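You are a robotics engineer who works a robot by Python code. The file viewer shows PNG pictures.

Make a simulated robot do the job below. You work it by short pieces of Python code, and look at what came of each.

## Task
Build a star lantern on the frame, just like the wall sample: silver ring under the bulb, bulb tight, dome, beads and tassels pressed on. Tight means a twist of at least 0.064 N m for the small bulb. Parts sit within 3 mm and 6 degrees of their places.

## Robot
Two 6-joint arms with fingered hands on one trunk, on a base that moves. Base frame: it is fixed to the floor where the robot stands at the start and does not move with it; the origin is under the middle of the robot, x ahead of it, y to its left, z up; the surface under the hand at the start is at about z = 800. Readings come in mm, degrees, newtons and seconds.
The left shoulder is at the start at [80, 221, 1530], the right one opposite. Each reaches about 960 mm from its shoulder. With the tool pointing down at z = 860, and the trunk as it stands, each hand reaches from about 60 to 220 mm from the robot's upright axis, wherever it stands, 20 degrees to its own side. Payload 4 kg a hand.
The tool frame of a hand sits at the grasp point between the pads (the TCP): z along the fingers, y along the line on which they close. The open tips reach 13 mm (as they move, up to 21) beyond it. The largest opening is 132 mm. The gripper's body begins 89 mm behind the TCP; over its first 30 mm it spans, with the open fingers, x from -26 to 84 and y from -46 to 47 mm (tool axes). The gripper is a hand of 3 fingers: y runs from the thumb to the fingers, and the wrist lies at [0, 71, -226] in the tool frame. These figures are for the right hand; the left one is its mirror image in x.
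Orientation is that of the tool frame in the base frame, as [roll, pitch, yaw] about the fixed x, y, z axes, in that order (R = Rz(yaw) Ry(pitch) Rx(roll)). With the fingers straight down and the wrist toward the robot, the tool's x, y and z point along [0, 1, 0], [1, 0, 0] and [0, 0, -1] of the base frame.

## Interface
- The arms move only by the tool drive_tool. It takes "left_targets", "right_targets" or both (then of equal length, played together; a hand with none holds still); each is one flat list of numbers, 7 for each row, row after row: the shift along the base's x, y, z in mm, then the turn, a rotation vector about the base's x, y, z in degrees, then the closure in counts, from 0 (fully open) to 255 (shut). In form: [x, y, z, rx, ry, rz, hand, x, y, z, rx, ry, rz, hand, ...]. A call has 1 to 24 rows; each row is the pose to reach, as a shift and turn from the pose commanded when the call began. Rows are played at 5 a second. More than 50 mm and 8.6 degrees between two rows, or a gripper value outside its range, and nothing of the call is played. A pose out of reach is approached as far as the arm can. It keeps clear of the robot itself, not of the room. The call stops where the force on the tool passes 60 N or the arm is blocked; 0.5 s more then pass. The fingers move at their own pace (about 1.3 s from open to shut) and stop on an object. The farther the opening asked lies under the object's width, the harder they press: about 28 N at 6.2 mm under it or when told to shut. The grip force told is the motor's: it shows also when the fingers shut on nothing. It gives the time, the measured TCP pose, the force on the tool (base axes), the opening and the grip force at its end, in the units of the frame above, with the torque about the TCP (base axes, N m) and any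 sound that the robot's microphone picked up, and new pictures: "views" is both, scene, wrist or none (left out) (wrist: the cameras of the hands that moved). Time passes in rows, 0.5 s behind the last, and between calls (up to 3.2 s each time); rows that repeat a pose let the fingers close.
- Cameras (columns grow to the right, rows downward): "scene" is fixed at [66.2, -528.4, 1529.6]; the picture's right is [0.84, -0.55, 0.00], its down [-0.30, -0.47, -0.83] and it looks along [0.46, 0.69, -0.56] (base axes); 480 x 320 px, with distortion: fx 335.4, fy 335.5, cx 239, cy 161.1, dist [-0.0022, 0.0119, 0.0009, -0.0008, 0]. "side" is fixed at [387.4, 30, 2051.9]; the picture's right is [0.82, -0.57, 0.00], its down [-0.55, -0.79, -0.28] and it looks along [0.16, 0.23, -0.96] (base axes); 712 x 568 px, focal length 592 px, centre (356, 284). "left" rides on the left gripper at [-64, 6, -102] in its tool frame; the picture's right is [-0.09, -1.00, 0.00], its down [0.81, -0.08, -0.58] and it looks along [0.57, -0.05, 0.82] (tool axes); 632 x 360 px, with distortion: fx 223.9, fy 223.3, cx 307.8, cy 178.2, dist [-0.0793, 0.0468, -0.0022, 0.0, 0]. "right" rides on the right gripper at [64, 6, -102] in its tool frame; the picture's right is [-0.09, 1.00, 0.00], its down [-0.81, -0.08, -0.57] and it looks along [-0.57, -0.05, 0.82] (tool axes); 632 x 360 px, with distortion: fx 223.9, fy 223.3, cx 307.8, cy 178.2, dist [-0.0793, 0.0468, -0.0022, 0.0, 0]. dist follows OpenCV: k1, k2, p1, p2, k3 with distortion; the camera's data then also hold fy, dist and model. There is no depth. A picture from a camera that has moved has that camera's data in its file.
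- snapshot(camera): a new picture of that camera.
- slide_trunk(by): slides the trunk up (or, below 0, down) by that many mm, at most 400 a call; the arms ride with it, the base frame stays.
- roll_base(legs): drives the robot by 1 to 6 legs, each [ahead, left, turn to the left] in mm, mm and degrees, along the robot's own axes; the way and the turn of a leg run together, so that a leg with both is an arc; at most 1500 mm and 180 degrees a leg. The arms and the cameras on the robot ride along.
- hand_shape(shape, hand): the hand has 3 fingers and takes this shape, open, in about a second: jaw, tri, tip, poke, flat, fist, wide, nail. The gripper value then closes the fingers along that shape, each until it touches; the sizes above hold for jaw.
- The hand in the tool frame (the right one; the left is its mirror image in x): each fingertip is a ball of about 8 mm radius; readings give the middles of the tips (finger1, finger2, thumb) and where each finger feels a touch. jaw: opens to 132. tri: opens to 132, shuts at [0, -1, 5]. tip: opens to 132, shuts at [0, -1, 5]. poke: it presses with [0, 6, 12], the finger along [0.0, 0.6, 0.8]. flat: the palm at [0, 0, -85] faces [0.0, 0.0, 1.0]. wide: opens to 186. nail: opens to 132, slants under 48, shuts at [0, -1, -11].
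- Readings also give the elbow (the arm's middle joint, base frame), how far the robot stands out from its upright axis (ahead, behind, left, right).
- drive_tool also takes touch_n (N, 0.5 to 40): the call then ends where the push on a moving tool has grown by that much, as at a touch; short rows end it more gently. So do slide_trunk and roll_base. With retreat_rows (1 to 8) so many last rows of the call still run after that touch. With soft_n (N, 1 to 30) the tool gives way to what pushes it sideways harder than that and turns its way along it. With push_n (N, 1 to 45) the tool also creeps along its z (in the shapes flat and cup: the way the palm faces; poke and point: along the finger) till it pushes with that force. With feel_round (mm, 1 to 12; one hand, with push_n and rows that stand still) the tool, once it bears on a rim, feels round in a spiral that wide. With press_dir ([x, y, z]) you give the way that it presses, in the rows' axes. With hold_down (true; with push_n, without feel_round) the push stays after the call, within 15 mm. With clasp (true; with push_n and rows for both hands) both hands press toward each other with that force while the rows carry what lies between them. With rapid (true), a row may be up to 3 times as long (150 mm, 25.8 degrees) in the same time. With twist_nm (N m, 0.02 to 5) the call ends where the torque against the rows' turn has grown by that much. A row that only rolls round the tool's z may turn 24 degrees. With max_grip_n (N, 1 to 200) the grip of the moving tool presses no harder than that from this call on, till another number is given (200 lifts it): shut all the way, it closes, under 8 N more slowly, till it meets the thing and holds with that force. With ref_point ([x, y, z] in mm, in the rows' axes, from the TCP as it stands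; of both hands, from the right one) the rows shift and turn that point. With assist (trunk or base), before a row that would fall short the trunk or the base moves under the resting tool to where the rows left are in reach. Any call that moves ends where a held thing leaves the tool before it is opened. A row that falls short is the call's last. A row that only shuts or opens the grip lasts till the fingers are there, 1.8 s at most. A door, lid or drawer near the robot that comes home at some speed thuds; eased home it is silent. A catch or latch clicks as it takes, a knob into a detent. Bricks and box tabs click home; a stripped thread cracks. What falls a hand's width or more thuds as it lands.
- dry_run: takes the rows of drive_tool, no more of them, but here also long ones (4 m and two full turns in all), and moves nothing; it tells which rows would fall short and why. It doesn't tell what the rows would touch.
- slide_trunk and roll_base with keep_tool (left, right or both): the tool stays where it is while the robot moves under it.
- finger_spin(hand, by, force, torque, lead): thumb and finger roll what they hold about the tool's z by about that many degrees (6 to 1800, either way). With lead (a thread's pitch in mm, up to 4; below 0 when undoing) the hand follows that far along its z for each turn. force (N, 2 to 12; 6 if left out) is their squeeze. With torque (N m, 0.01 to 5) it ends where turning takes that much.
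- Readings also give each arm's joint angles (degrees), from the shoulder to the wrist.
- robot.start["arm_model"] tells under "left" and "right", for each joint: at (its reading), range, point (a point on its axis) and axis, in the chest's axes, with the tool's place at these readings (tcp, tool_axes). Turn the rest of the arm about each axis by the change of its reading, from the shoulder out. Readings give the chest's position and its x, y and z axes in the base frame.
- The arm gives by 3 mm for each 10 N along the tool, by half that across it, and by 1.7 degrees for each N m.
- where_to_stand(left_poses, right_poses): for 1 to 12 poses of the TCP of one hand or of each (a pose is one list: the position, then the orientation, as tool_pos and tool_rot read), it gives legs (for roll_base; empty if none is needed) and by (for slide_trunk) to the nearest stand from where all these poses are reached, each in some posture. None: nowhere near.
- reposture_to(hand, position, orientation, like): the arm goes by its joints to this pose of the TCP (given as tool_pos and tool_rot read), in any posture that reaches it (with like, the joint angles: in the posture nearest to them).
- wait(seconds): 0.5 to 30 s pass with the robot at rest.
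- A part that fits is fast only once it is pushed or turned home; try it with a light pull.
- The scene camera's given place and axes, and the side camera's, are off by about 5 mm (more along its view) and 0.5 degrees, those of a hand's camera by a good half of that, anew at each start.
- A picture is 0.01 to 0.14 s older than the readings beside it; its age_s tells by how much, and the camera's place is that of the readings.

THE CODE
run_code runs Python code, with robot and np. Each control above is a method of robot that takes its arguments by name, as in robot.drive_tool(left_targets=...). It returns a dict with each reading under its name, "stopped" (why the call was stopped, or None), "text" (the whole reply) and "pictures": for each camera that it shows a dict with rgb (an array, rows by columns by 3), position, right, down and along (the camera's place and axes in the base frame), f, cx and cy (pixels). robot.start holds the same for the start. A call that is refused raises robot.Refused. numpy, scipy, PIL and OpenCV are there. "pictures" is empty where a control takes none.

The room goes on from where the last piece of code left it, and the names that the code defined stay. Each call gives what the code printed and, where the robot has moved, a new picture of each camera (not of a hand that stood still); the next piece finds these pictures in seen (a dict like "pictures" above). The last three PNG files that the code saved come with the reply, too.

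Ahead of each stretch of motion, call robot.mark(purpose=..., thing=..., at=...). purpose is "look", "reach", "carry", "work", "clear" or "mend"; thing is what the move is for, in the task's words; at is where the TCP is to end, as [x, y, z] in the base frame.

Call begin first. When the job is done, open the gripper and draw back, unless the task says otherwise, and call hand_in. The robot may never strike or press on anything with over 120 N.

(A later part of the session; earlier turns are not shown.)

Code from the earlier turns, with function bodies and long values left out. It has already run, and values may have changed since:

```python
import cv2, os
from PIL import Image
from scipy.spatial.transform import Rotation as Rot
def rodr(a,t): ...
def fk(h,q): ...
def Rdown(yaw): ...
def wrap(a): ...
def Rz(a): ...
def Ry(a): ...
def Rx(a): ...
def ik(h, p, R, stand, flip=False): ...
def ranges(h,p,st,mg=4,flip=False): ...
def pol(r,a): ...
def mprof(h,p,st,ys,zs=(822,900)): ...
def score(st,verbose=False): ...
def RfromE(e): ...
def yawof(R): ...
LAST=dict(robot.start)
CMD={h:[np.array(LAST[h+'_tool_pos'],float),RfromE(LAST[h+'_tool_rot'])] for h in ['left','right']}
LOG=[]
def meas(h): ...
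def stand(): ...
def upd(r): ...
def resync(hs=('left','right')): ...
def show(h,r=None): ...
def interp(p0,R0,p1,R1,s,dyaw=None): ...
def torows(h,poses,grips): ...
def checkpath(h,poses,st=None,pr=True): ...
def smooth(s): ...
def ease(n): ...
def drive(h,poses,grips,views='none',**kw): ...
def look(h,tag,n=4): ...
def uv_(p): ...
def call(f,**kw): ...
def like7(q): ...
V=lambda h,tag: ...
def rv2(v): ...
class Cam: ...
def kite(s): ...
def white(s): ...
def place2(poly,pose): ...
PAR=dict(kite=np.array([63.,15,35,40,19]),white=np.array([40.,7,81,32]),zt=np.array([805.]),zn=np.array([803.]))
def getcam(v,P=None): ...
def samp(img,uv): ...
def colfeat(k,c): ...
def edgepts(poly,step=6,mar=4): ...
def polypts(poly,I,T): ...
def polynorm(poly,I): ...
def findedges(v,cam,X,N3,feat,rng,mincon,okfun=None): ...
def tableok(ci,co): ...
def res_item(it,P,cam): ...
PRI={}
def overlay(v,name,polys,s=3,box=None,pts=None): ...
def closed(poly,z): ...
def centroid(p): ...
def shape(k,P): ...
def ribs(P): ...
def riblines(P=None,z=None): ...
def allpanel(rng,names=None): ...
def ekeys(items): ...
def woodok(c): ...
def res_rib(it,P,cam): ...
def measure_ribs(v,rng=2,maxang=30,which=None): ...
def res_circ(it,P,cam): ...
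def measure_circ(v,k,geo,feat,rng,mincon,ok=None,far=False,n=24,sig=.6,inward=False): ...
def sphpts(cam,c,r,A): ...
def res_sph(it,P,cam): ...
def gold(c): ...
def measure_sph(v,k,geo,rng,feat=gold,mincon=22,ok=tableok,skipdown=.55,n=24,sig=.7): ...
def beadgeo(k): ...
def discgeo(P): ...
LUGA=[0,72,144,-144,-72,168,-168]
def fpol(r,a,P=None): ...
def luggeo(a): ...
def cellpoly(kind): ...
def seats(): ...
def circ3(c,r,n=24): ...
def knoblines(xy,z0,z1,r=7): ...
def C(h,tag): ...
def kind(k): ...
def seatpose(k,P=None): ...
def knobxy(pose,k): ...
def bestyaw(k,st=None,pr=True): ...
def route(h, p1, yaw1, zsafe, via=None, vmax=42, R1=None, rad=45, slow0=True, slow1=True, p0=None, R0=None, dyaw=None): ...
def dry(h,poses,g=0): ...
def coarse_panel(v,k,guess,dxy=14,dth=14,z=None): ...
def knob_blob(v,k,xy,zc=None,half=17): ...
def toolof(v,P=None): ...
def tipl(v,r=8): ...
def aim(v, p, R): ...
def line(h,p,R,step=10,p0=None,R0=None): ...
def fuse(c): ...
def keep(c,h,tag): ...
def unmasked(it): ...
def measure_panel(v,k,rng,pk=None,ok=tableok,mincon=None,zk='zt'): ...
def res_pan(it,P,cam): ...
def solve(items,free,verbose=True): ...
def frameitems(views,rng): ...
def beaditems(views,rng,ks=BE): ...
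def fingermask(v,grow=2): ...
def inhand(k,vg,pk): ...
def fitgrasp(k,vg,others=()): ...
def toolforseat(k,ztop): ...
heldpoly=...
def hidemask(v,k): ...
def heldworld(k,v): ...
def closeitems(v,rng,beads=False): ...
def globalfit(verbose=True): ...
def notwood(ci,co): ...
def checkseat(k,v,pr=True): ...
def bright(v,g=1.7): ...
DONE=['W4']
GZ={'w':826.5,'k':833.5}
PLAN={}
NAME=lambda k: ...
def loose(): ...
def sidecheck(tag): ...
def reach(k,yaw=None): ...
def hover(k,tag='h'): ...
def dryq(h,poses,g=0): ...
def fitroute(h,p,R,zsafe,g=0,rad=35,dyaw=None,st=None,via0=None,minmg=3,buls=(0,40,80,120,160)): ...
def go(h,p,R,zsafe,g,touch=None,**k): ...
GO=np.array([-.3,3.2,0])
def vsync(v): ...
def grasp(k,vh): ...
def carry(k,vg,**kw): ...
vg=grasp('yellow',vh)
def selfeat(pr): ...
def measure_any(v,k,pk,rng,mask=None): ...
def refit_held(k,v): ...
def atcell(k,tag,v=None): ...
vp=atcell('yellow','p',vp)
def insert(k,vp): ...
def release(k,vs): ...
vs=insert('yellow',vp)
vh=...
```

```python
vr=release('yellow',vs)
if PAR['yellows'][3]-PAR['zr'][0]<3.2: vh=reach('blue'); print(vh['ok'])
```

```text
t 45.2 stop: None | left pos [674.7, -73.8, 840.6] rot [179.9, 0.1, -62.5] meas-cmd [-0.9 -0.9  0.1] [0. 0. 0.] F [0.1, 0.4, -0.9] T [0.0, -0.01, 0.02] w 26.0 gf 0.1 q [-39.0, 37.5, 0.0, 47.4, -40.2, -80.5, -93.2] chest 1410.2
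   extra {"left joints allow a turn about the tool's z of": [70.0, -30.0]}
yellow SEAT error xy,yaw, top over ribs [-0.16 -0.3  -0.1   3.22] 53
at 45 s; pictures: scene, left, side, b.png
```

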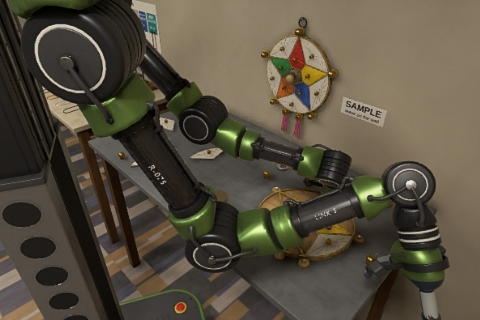

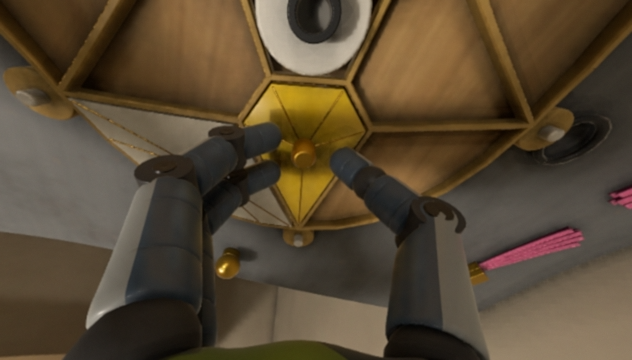

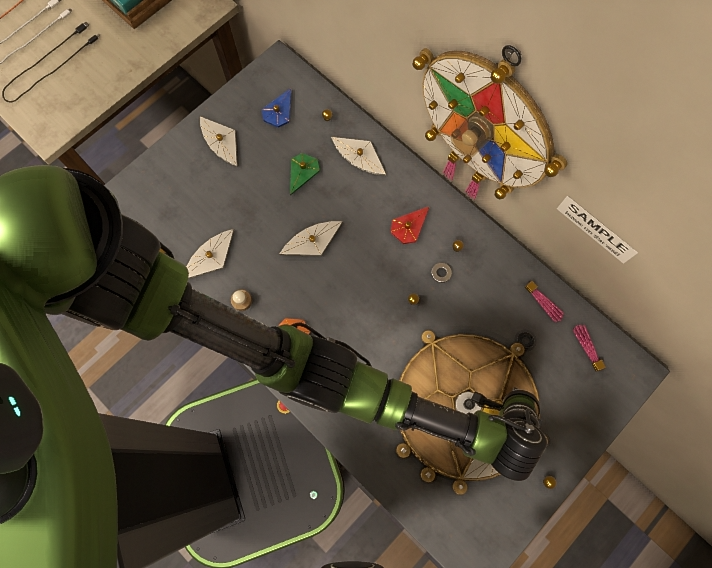

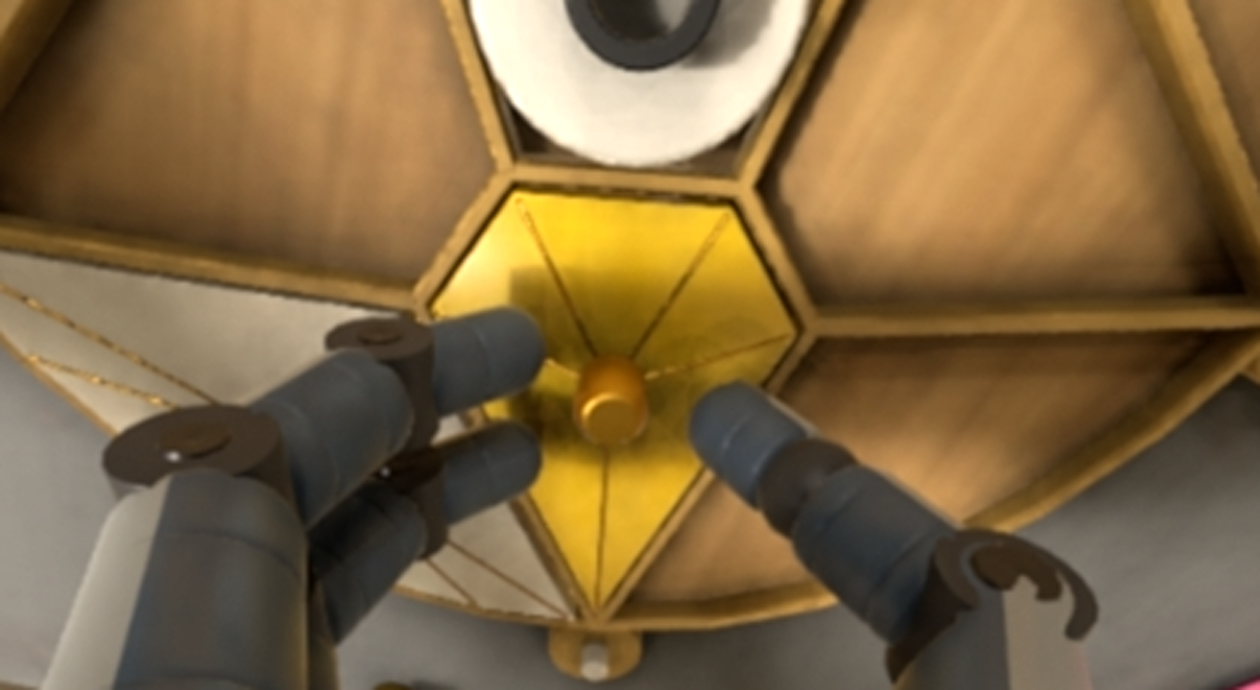

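```python
def insert(k,vp):
    vsync(vp); p,R=toolforseat(k,PAR['zr'][0]+10); ps=[(p,R)]+line('left',p-[0,0,11.5],R,3,p,R)
    r=drive('left',ps,255,touch_n=2.5)
    v=atcell(k,'s'); dz=toolof(v)[0][2]-toolof(V('left',k+'g'))[0][2]; print('touchdown over pick height',round(dz,1)); v['ok']=bool(r['stopped']) and dz<9.8
    return v
def step(k,yaw=None):
    vh=reach(k,yaw)
    if not vh['ok']: print('HOVER CHECK FAILED'); return vh
    vg=grasp(k,vh)
    if vg is None or not vg['ok']: print('GRASP CHECK FAILED'); return vg
    return carry(k,vg)
vp=step('blue')
```

```text
blue d -163 best 44 margin 18.4 ok range (np.int64(30), np.int64(64))
route rows 24 margin 9.6 rapid False bulge 0
t 51.2 stop: None | left pos [689.2, 794.5, 854.1] rot [-179.9, 0.2, 44.0] meas-cmd [-0.9 -0.2 -0.4] [-0.07  0.21 -0.  ] F [-0.6, -0.5, -0.4] T [0.0, 0.02, 0.03] w 25.5 gf 0.1 q [52.6, 38.1, 0.0, 48.6, -39.7, -91.7, -82.9] chest 1410.8
   extra {"left joints allow a turn about the tool's z of": [80.0, -30.0]}
score 42 pts 35 shift vs known [-0.39  0.18 -0.32] e [0.   0.47 0.08 0.07 0.02 0.03] knob in tool [-0.3  3.4 22.2] tool-cmd [-0.5  0.3  0.2]
t 52.6 stop: None | left pos [690.7, 793.0, 831.8] rot [-179.9, 0.2, 44.0] meas-cmd [ 1.  -1.9 -0.7] [-0.07  0.21 -0.  ] F [-0.4, 0.2, 0.2] T [-0.01, 0.03, 0.02] w 25.5 gf 0.1 q [52.5, 39.3, 0.0, 42.9, -39.7, -88.2, -79.9] chest 1410.8
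   extra {"left joints allow a turn about the tool's z of": [80.0, -20.0]}
t 54.2 stop: None | left pos [690.6, 792.9, 831.6] rot [-179.9, 0.2, 44.0] meas-cmd [ 0.9 -2.  -0.9] [-0.07  0.21 -0.  ] F [-0.6, 0.0, 0.1] T [0.03, -0.02, 0.03] w 3.9 gf 11.4 q [52.5, 39.2, 0.0, 42.9, -39.7, -88.2, -79.9] chest 1410.8
   extra {'left_mean force': [0.17, 0.01, 0.13], 'left_touch': [[-6.0, 7.8, 4.8], [6.4, 8.8, 4.7], [0.1, -2.7, 3.8]], 'right_mean force': [0.17, -0.21, -0.14], "left joints allow a turn about the tool's z of": [80.0, -20.0]}
blueg [697.72 793.2   31.11] +- [0.46 0.31 0.25]
e_leftblueg [-0.21  0.29  0.01  0.03  0.01  0.01] +- [0.51 0.35 0.35 0.09 0.09 0.1 ]
rms 0.55 n 48
in hand [ 5.58  5.77 23.39] yaw rel -12.93
GRASP CHECK FAILED
at 54 s; pictures: scene, left, side, a.png
```

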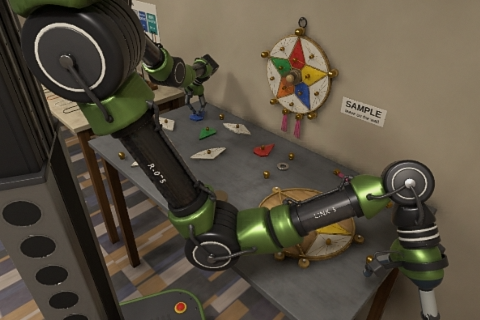

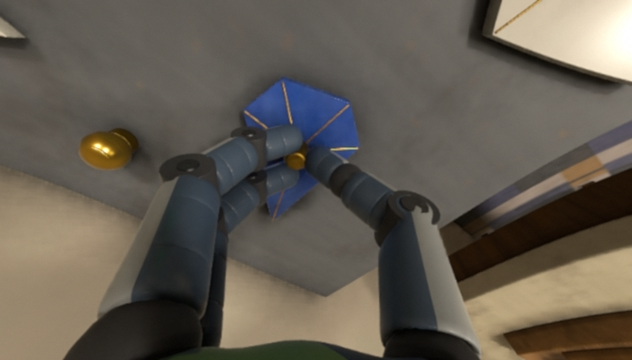

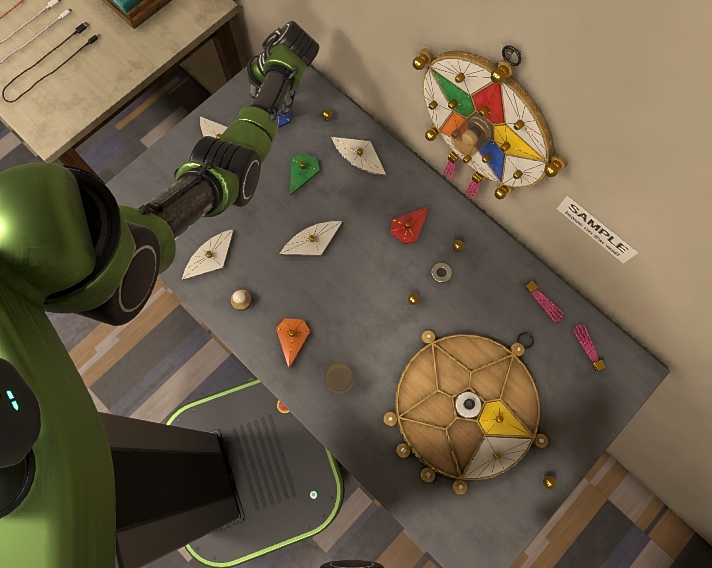

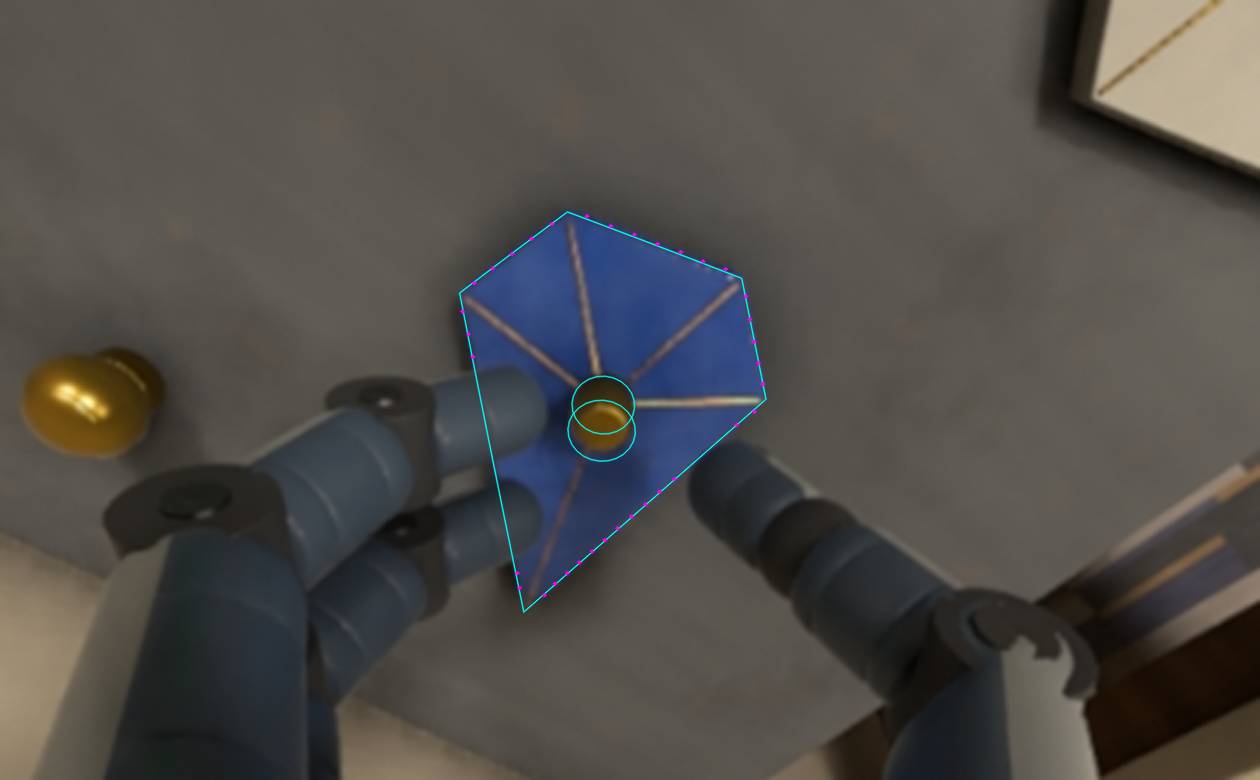

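```python
vg=vp; vp=carry('blue',vg)
def finish(k,vp):
    if np.abs(vp['err'][[0,1,3]]).max()>3.5: print('LARGE OFFSET, look first'); return None
    vs=insert(k,vp)
    if not vs['ok']: print('NOT SEATED'); return vs
    return release(k,vs)
vr=finish('blue',vp)
```

```text
Traceback (most recent call last):
  File "code34", line 18, in carry
    r=go('left',p,R,895,255,rad=30,**kw); return atcell(k,'p')
  File "code32", line 22, in go
    ps,kw=fitroute(h,np.array(p,float),R,zsafe,g=int(np.atleast_1d(g)[-1]),**k)
          ~~~~~~~~^^^^^^^^^^^^^^^^^^^^^^^^^^^^^^^^^^^^^^^^^^^^^^^^^^^^^^^^^^^^^
  File "code32", line 14, in fitroute
    m=min(o[1] for o in checkpath(h,ps,st,False)); ok,t=dryq(h,ps,g)
                                                        ~~~~^^^^^^^^
  File "code32", line 3, in dryq
    t=robot.dry_run(**{h+'_targets':torows(h,poses,[g]*len(poses))})['text'].split('\n')[0]; return t.startswith('every row'),t
      ~~~~~~~~~~~~~^^^^^^^^^^^^^^^^^^^^^^^^^^^^^^^^^^^^^^^^^^^^^^^^^
Refused: targets must be a list of 7 to 168 entries
at 54 s; pictures: none, as the robot has not moved
```

```python
def route(h,p1,yaw1,zsafe,via=None,vmax=42,R1=None,rad=45,slow0=True,slow1=True,p0=None,R0=None,dyaw=None):
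    amax=7.5 if vmax<=44 else 8.35 if vmax<49 else vmax*.175
    p0=np.array(CMD[h][0] if p0 is None else p0,float); R0=CMD[h][1] if R0 is None else R0; p1=np.array(p1,float); R1=Rdown(yaw1) if R1 is None else R1
    W=[p0]
    if zsafe is not None and p0[2]<zsafe-3: W.append(np.r_[p0[:2],zsafe])
    for w in via or []: W.append(np.array(w,float))
    if zsafe is not None and p1[2]<zsafe-3: W.append(np.r_[p1[:2],zsafe])
    W.append(p1); W=np.array(W); D=[W[0]]
    for i in range(1,len(W)-1):
        a=W[i-1]-W[i]; b=W[i+1]-W[i]; la=np.linalg.norm(a); lb=np.linalg.norm(b)
        A=W[i]+a/la*min(rad*(1 if abs(a[2])>.9*la else 2),la*(.65 if i==1 else .5)); B=W[i]+b/lb*min(rad*(1 if abs(b[2])>.9*lb else 2),lb*(.8 if i==len(W)-2 else .5))
        D+=list(np.linspace(D[-1],A,30)[1:]); D+=[(1-t)**2*A+2*t*(1-t)*W[i]+t*t*B for t in np.linspace(0,1,30)[1:]]
    D+=list(np.linspace(D[-1],W[-1],40)[1:]); D=np.array(D)
    ds=np.linalg.norm(np.diff(D,axis=0),axis=1); S=np.r_[0,np.cumsum(ds)]; hs=np.r_[0,np.cumsum(np.linalg.norm(np.diff(D[:,:2],axis=0),axis=1))]
    fr=hs/hs[-1] if hs[-1]>15 else S/max(S[-1],1e-6)
    dy=float(wrap(yawof(R1)-yawof(R0))) if dyaw is None else dyaw
    ang=np.hypot(dy,np.degrees(Rot.from_matrix((Rz(dy)@R0).T@R1).magnitude()))
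    vv=np.full(len(S),float(vmax))
    if slow0: vv=np.minimum(vv,9+.75*S)
    if slow1: vv=np.minimum(vv,7+.6*(S[-1]-S))
    cost=np.r_[0,np.cumsum(np.maximum(ds/vv[1:],np.diff(fr)*ang/amax)+1e-9)]; n=max(1,int(np.ceil(cost[-1]))); out=[]
    for c in np.linspace(0,cost[-1],n+1)[1:]:
        p=np.array([np.interp(c,cost,D[:,j]) for j in range(3)]); out.append((p,interp(p0,R0,p1,R1,np.interp(c,cost,fr),dy)[1]))
    return out
def finish(k,vp):
    if np.abs(vp['err'][[0,1,3]]).max()>3.5: print('LARGE OFFSET, look first'); return None
    vs=insert(k,vp)
    if not vs['ok']: print('NOT SEATED'); return vs
    return release(k,vs)
def step(k,yaw=None):
    vh=reach(k,yaw)
    if not vh['ok']: print('HOVER CHECK FAILED'); return None
    vg=grasp(k,vh)
    if vg is None or sum(t is not None for t in (LOG[-1].get('left_touch') or []))<3 or LAST['left_grasp_force']<8: print('GRASP CHECK FAILED'); return None
    return carry(k,vg)
vp=carry('blue',vg)
```

```text
route rows 24 margin 17.0 rapid False bulge 0
t 60.3 stop: None | left pos [601.8, -64.5, 856.0] rot [179.7, -0.2, -120.2] meas-cmd [1.9 1.7 1.6] [-0.07  0.56 -0.22] F [0.7, 0.6, -0.5] T [0.03, -0.02, 0.0] w 4.1 gf 12.0 q [-40.3, 17.4, 0.0, 82.0, -17.7, -63.4, -151.8] chest 1410.0
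   extra {'left_touch': [[-5.7, 9.0, 4.9], [6.0, 8.7, 4.9], [-0.1, -0.4, 3.5]], "left joints allow a turn about the tool's z of": [10.0, -110.0]}
rms 0.41 n 105
in-hand change [0.54 0.09 0.57 0.41] pts 41 res 0.6
in hand [ 5.24  5.35 22.98] yaw rel -12.36
[('rib', 40), ('disc', 13), ('lug', 6), ('lug', 14), ('lug', 13), ('lug', 13)] held-seat [ 2.1   1.33 17.17  0.46] tool-cmd [1.8 1.3 1.7]
at 60 s; pictures: scene, left, side, a.png
```

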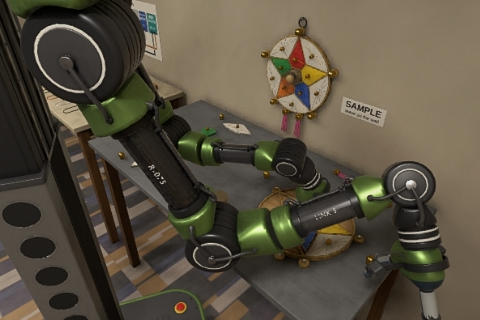

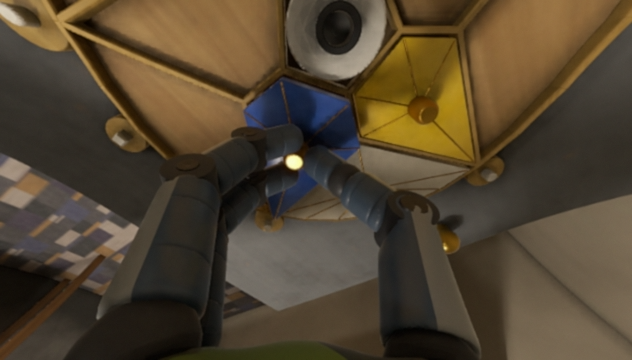

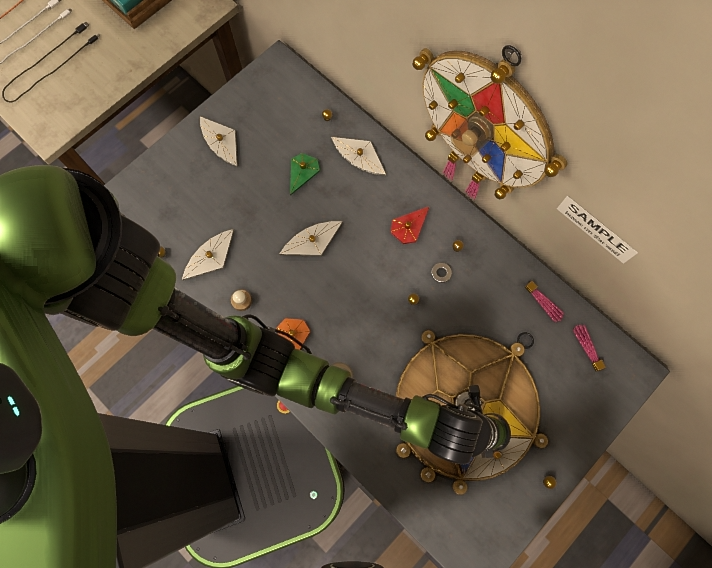

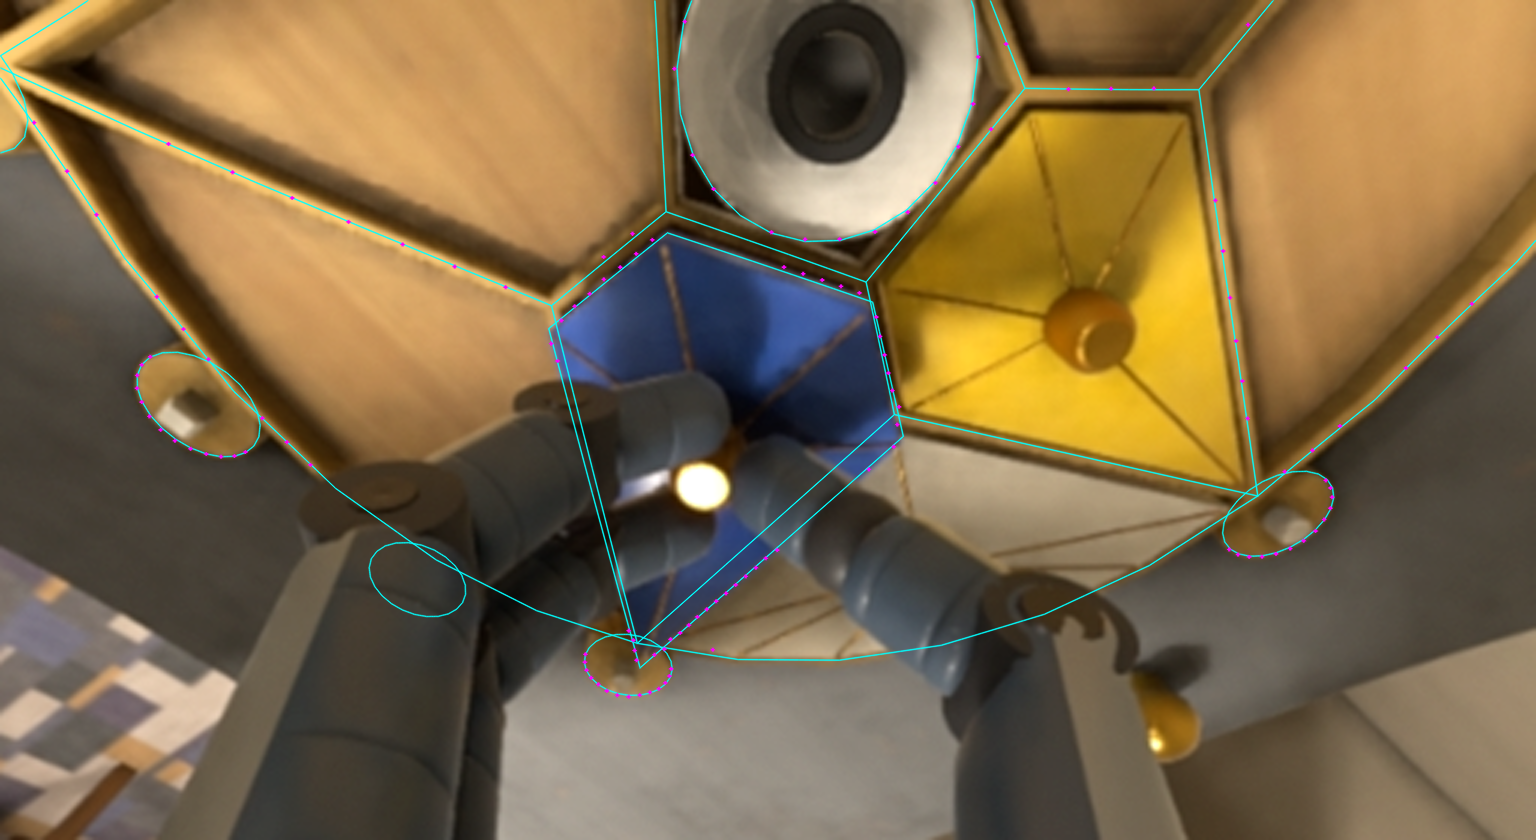

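```python
vr=finish('blue',vp)
```

```text
t 62.1 stop: stopped in row 5 (left hand): the force on the tool changed by as much as was asked; the commanded pose now lies on the row's line, as far along as the tool got | left pos [600.5, -67.7, 840.3] rot [179.8, -0.1, -120.5] meas-cmd [0. 0. 0.] [0. 0. 0.] F [0.7, -0.3, -0.1] T [0.01, 0.03, -0.02] w 4.4 gf 12.1 q [-40.7, 17.4, 0.0, 79.6, -18.0, -61.1, -151.1] chest 1410.0
   extra {'left_touch': [[-5.9, 8.4, 3.9], [6.7, 8.4, 4.0], [0.2, -1.0, 3.4]], "left joints allow a turn about the tool's z of": [10.0, -330.0], 'stopped in row 5 (left hand)': "the force on the tool changed by as much as was asked; the commanded pose now lies on the row's line, as far along as the tool got"}
rms 0.43 n 86
in-hand change [-0.14 -0.16 -0.1   0.09] pts 39 res 0.76
in hand [ 5.45  5.38 22.9 ] yaw rel -12.46
[('rib', 27), ('disc', 13), ('lug', 14), ('lug', 13), ('lug', 13)] held-seat [-0.72 -0.64  2.23 -0.07] tool-cmd [-1.5  0.9  0.8]
touchdown over pick height 8.7
t 63.0 stop: None | left pos [600.0, -67.7, 840.1] rot [179.8, -0.1, -120.4] meas-cmd [-0.5  0.  -1. ] [ 0.  -0.   0.1] F [-0.2, -0.1, 0.0] T [-0.04, 0.01, 0.02] w 28.7 gf 0.1 q [-40.7, 17.4, 0.0, 79.6, -18.0, -61.1, -151.1] chest 1410.0
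   extra {"left joints allow a turn about the tool's z of": [10.0, -330.0]}
blue SEAT error xy,yaw, top over ribs [-0.27 -0.19  0.1   1.49] 53
at 63 s; pictures: scene, left, side, a.png, b.png
```

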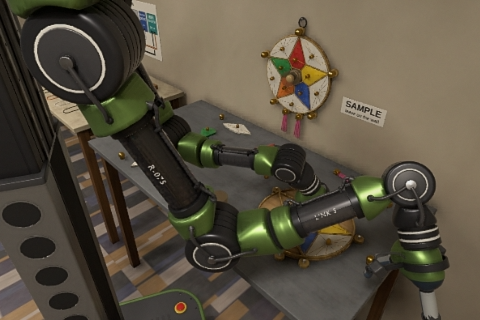

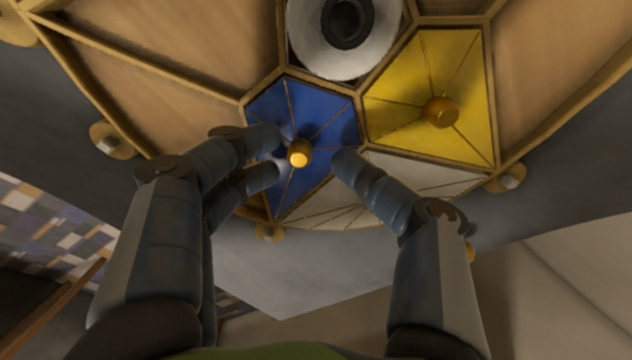

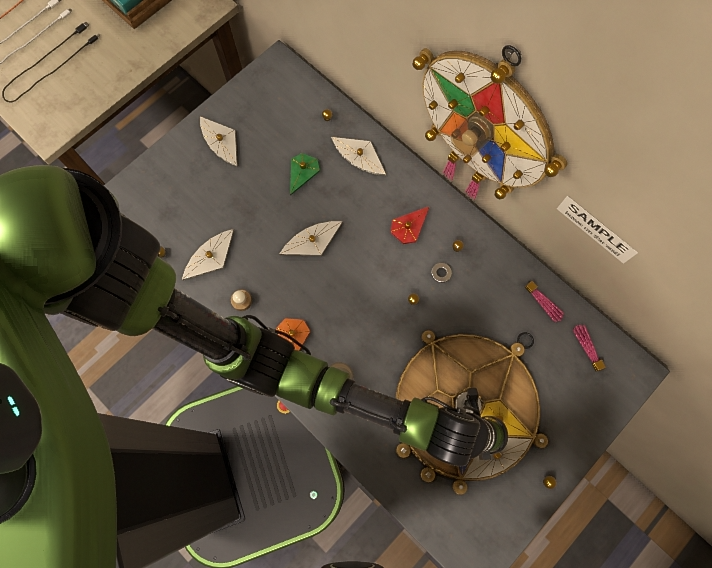

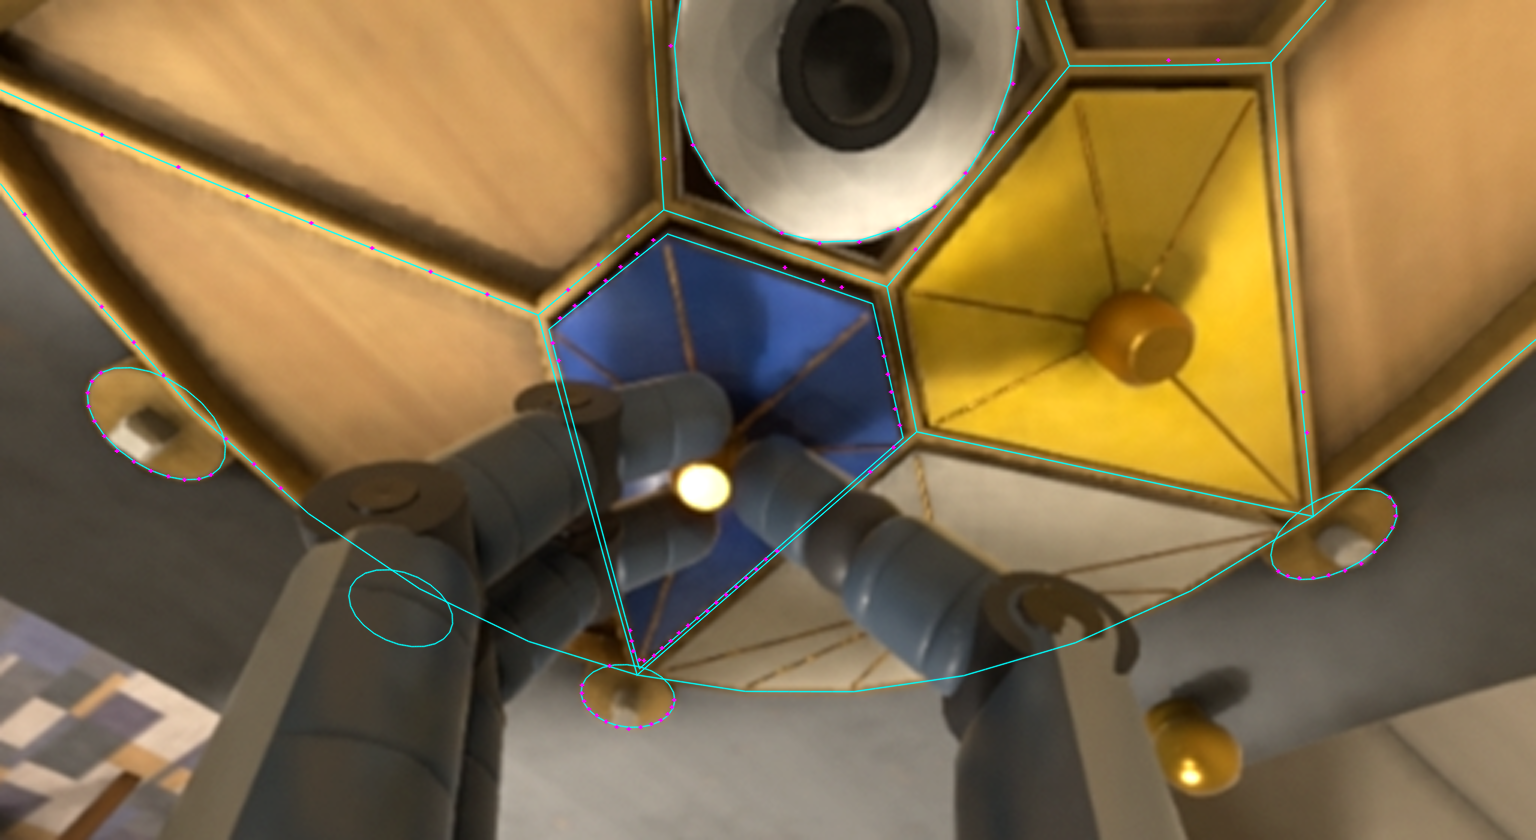

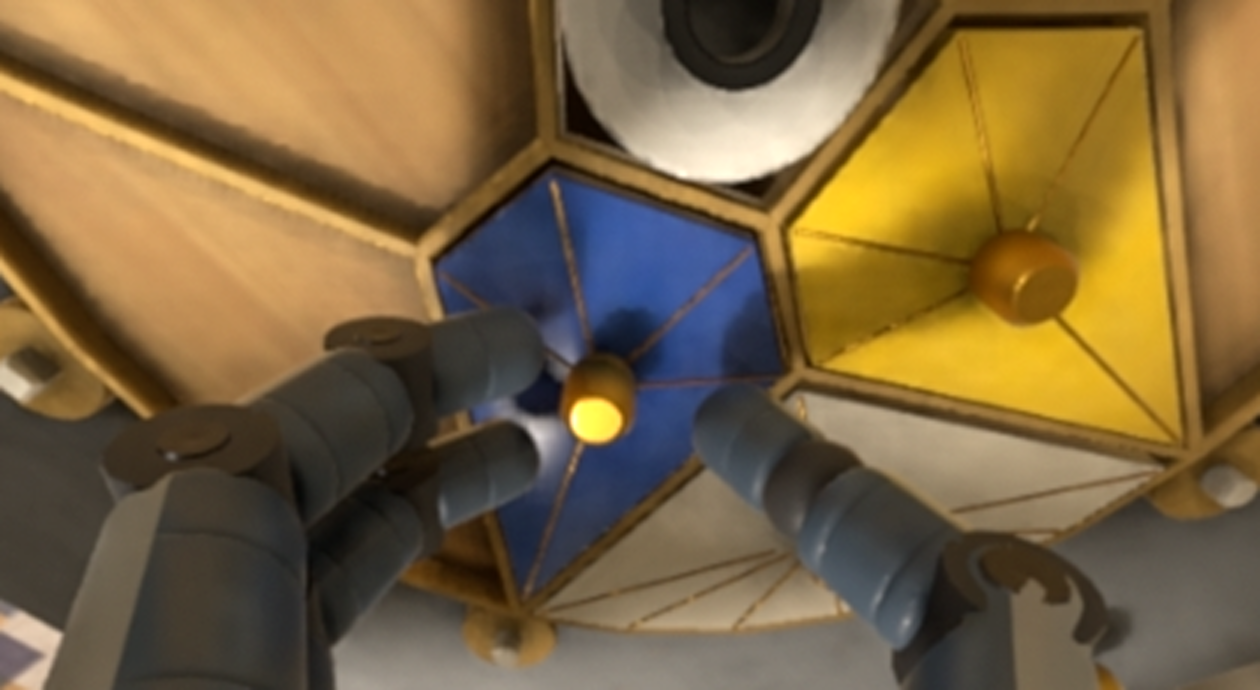

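```python
def whole(k,yaw=None):
    vp=step(k,yaw)
    return finish(k,vp) if vp is not None else None
vr=whole('W3')
```

```text
W3 d -109 best -4 margin 14.9 ok range (np.int64(-14), np.int64(14))
route rows 20 margin 17.1 rapid False bulge 0
t 68.2 stop: None | left pos [580.7, 472.8, 849.9] rot [-179.8, -0.1, -4.0] meas-cmd [-0.2 -0.9  1.4] [ 0.19 -0.11  0.  ] F [0.8, -0.8, -0.4] T [-0.03, 0.0, -0.01] w 28.2 gf 0.0 q [19.7, -10.1, 0.0, 113.1, -39.8, -94.3, -104.8] chest 1410.3
   extra {"left joints allow a turn about the tool's z of": [60.0, -30.0]}
score 55 pts 49 shift vs known [0.04 0.04 0.09] e [-0.04  1.34 -0.23  0.06  0.03  0.09] knob in tool [ 0.5  3.8 23. ] tool-cmd [-0.8  0.5  1. ]
t 69.6 stop: None | left pos [582.4, 473.6, 827.2] rot [179.8, 0.3, -4.0] meas-cmd [ 1.4 -0.1  0.7] [-0.18  0.31  0.  ] F [-0.1, -0.6, 0.0] T [0.05, 0.0, 0.0] w 28.2 gf 0.1 q [19.9, -9.8, 0.0, 109.3, -39.3, -91.8, -102.9] chest 1410.3
   extra {"left joints allow a turn about the tool's z of": [60.0, -30.0]}
t 71.3 stop: None | left pos [582.3, 473.8, 826.7] rot [179.8, 0.3, -4.0] meas-cmd [1.3 0.1 0.2] [-0.18  0.31  0.  ] F [0.1, -0.4, 0.4] T [-0.03, 0.02, -0.02] w 4.4 gf 8.6 q [20.0, -9.8, 0.0, 109.2, -39.3, -91.7, -102.8] chest 1410.3
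   extra {'left_mean force': [-0.14, 0.03, 0.09], 'left_touch': [[-6.9, 6.2, 4.4], [4.6, 4.7, 4.4], [-1.4, -3.6, 4.6]], 'right_mean force': [0.03, -0.32, -0.13], "left joints allow a turn about the tool's z of": [60.0, -30.0]}
t 71.8 stop: None | left pos [582.3, 473.8, 826.8] rot [179.8, 0.3, -4.0] meas-cmd [1.3 0.1 0.3] [-0.18  0.31  0.  ] F [-0.2, -0.5, 0.2] T [0.0, 0.01, 0.02] w 4.2 gf 8.2 q [20.0, -9.8, 0.0, 109.2, -39.2, -91.7, -102.8] chest 1410.3
   extra {'left_mean force': [0.19, 0.38, 0.2], 'left_touch': [[-6.9, 6.2, 5.3], [4.9, 5.0, 3.3], [-1.4, -4.6, 4.1]], 'right_mean force': [-0.1, -0.17, -0.39], "left joints allow a turn about the tool's z of": [60.0, -30.0]}
W3g [581.45 473.51  82.45] +- [0.21 0.26 0.1 ]
e_leftW3g [-0.43  0.63 -0.51  0.02 -0.04 -0.03] +- [0.22 0.37 0.23 0.06 0.06 0.06]
rms 0.44 n 145
in hand [-0.68  1.1  17.66] yaw rel 86.46
route rows 19 margin 15.2 rapid False bulge 0
t 76.8 stop: None | left pos [743.8, -66.1, 850.7] rot [179.9, -0.1, -111.5] meas-cmd [-0.8 -2.   2. ] [-0.27  0.06 -0.13] F [0.8, -0.2, 0.1] T [-0.01, 0.01, 0.02] w 4.6 gf 8.1 q [-29.8, 35.3, 0.0, 53.0, -18.8, -52.1, -149.8] chest 1410.7
   extra {'left_touch': [[-6.5, 6.5, 4.7], [5.7, 4.8, 3.9], [0.4, -4.1, 3.8]], "left joints allow a turn about the tool's z of": [10.0, -50.0]}
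rms 0.40 n 79
in-hand change [ 2.31  2.99 -0.38 -0.2 ] pts 31 res 1.04
in hand [-4.31  0.04 17.86] yaw rel 86.08
[('rib', 35), ('disc', 13), ('lug', 6), ('lug', 8), ('lug', 11)] held-seat [ 1.71  1.49 16.68 -0.54] tool-cmd [-0.6 -1.4  1.9]
t 78.2 stop: stopped in row 5 (left hand): the force on the tool changed by as much as was asked; the commanded pose now lies on the row's line, as far along as the tool got | left pos [743.8, -67.0, 838.8] rot [179.7, 0.0, -111.0] meas-cmd [0. 0. 0.] [0. 0. 0.] F [0.0, 0.3, 0.2] T [0.04, 0.04, -0.01] w 4.6 gf 10.5 q [-30.0, 36.0, 0.0, 49.8, -19.9, -50.2, -147.9] chest 1410.7
   extra {'left_touch': [[-7.0, 5.7, 4.8], [5.7, 3.7, 4.9], [0.1, -5.3, 3.7]], "left joints allow a turn about the tool's z of": [10.0, -40.0], 'stopped in row 5 (left hand)': "the force on the tool changed by as much as was asked; the commanded pose now lies on the row's line, as far along as the tool got"}
rms 0.41 n 76
in-hand change [-1.61 -0.69  0.59 -0.15] pts 39 res 1.24
in hand [-3.09  1.3  18.01] yaw rel 86.67
[('rib', 31), ('disc', 13), ('lug', 6), ('lug', 13), ('lug', 7)] held-seat [-0.6  -0.56  4.82  0.59] tool-cmd [-0.4  0.   0. ]
touchdown over pick height 12.2
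NOT SEATED
at 78 s; pictures: scene, left, side, a.png
```

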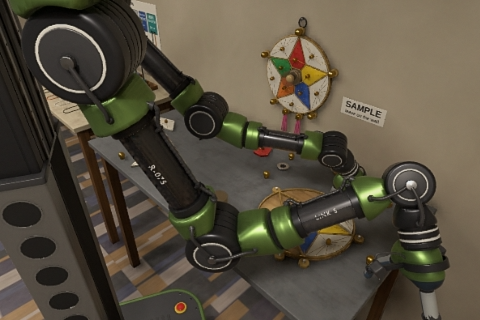

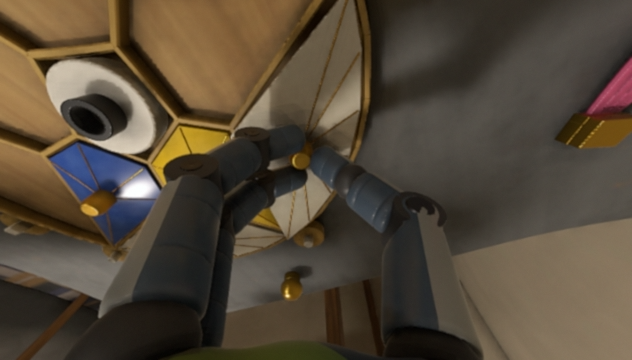

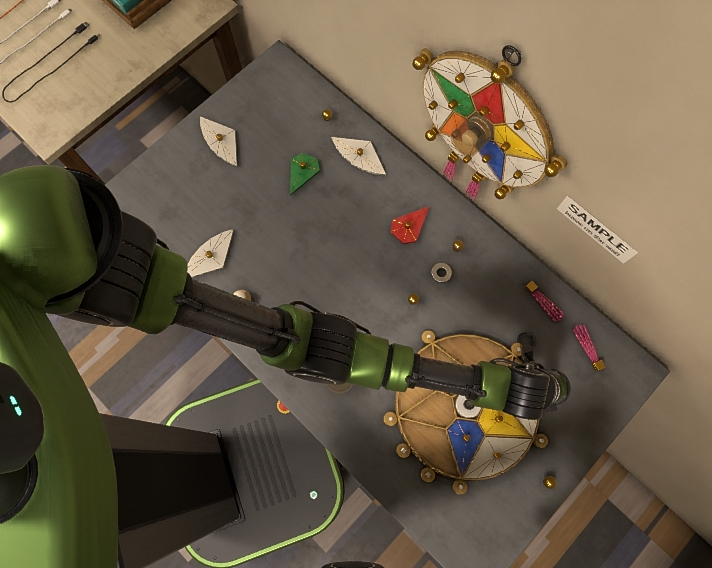

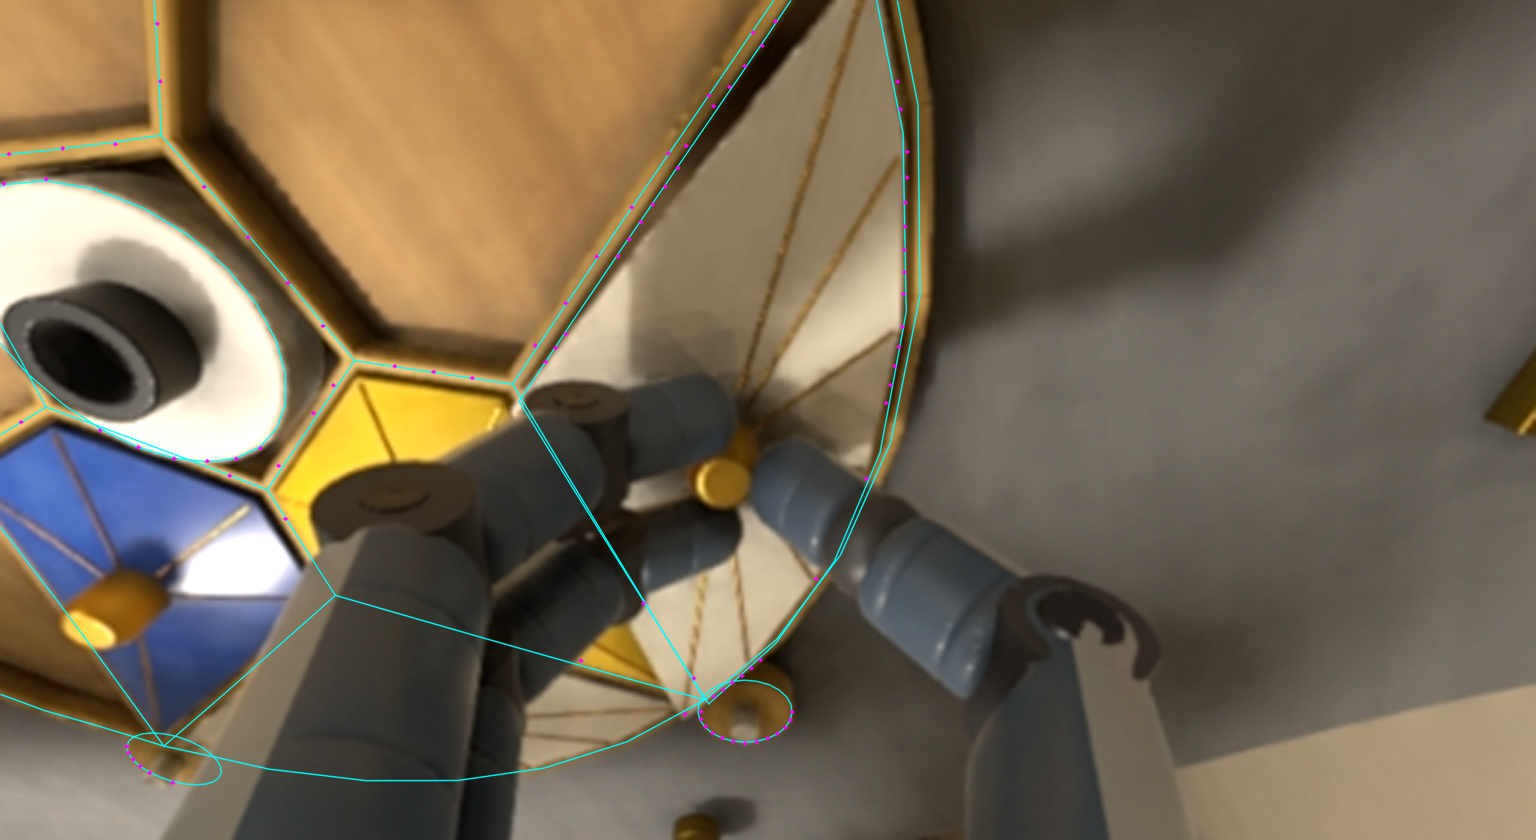

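```python
vg=V('left','W3g');vp=V('left','W3p');vs=V('left','W3s')
Image.fromarray(np.hstack([overlay(bright(x,1.3),None,[],4,(215,0,385,260)) for x in (vg,vp,vs)])).save('a.png')
```

```text
at 78 s; pictures: none, as the robot has not moved
```

```python
def save(im,name=None):
    global NIMG
    NIMG=globals().get('NIMG',0)+1; Image.fromarray(im).save(name or 'p%d.png'%NIMG)
save(np.hstack([overlay(bright(x,1.3),None,[],4,(215,0,385,260)) for x in (vg,vp,vs)]))
print(os.listdir('.'))
```

```text
['p1.png', 'now.json', '.link', '.new', 'a.png', '.mark', 'c.png', '.shown', 'printed.txt', 'pics', 'b.png']
at 78 s; pictures: none, as the robot has not moved
```

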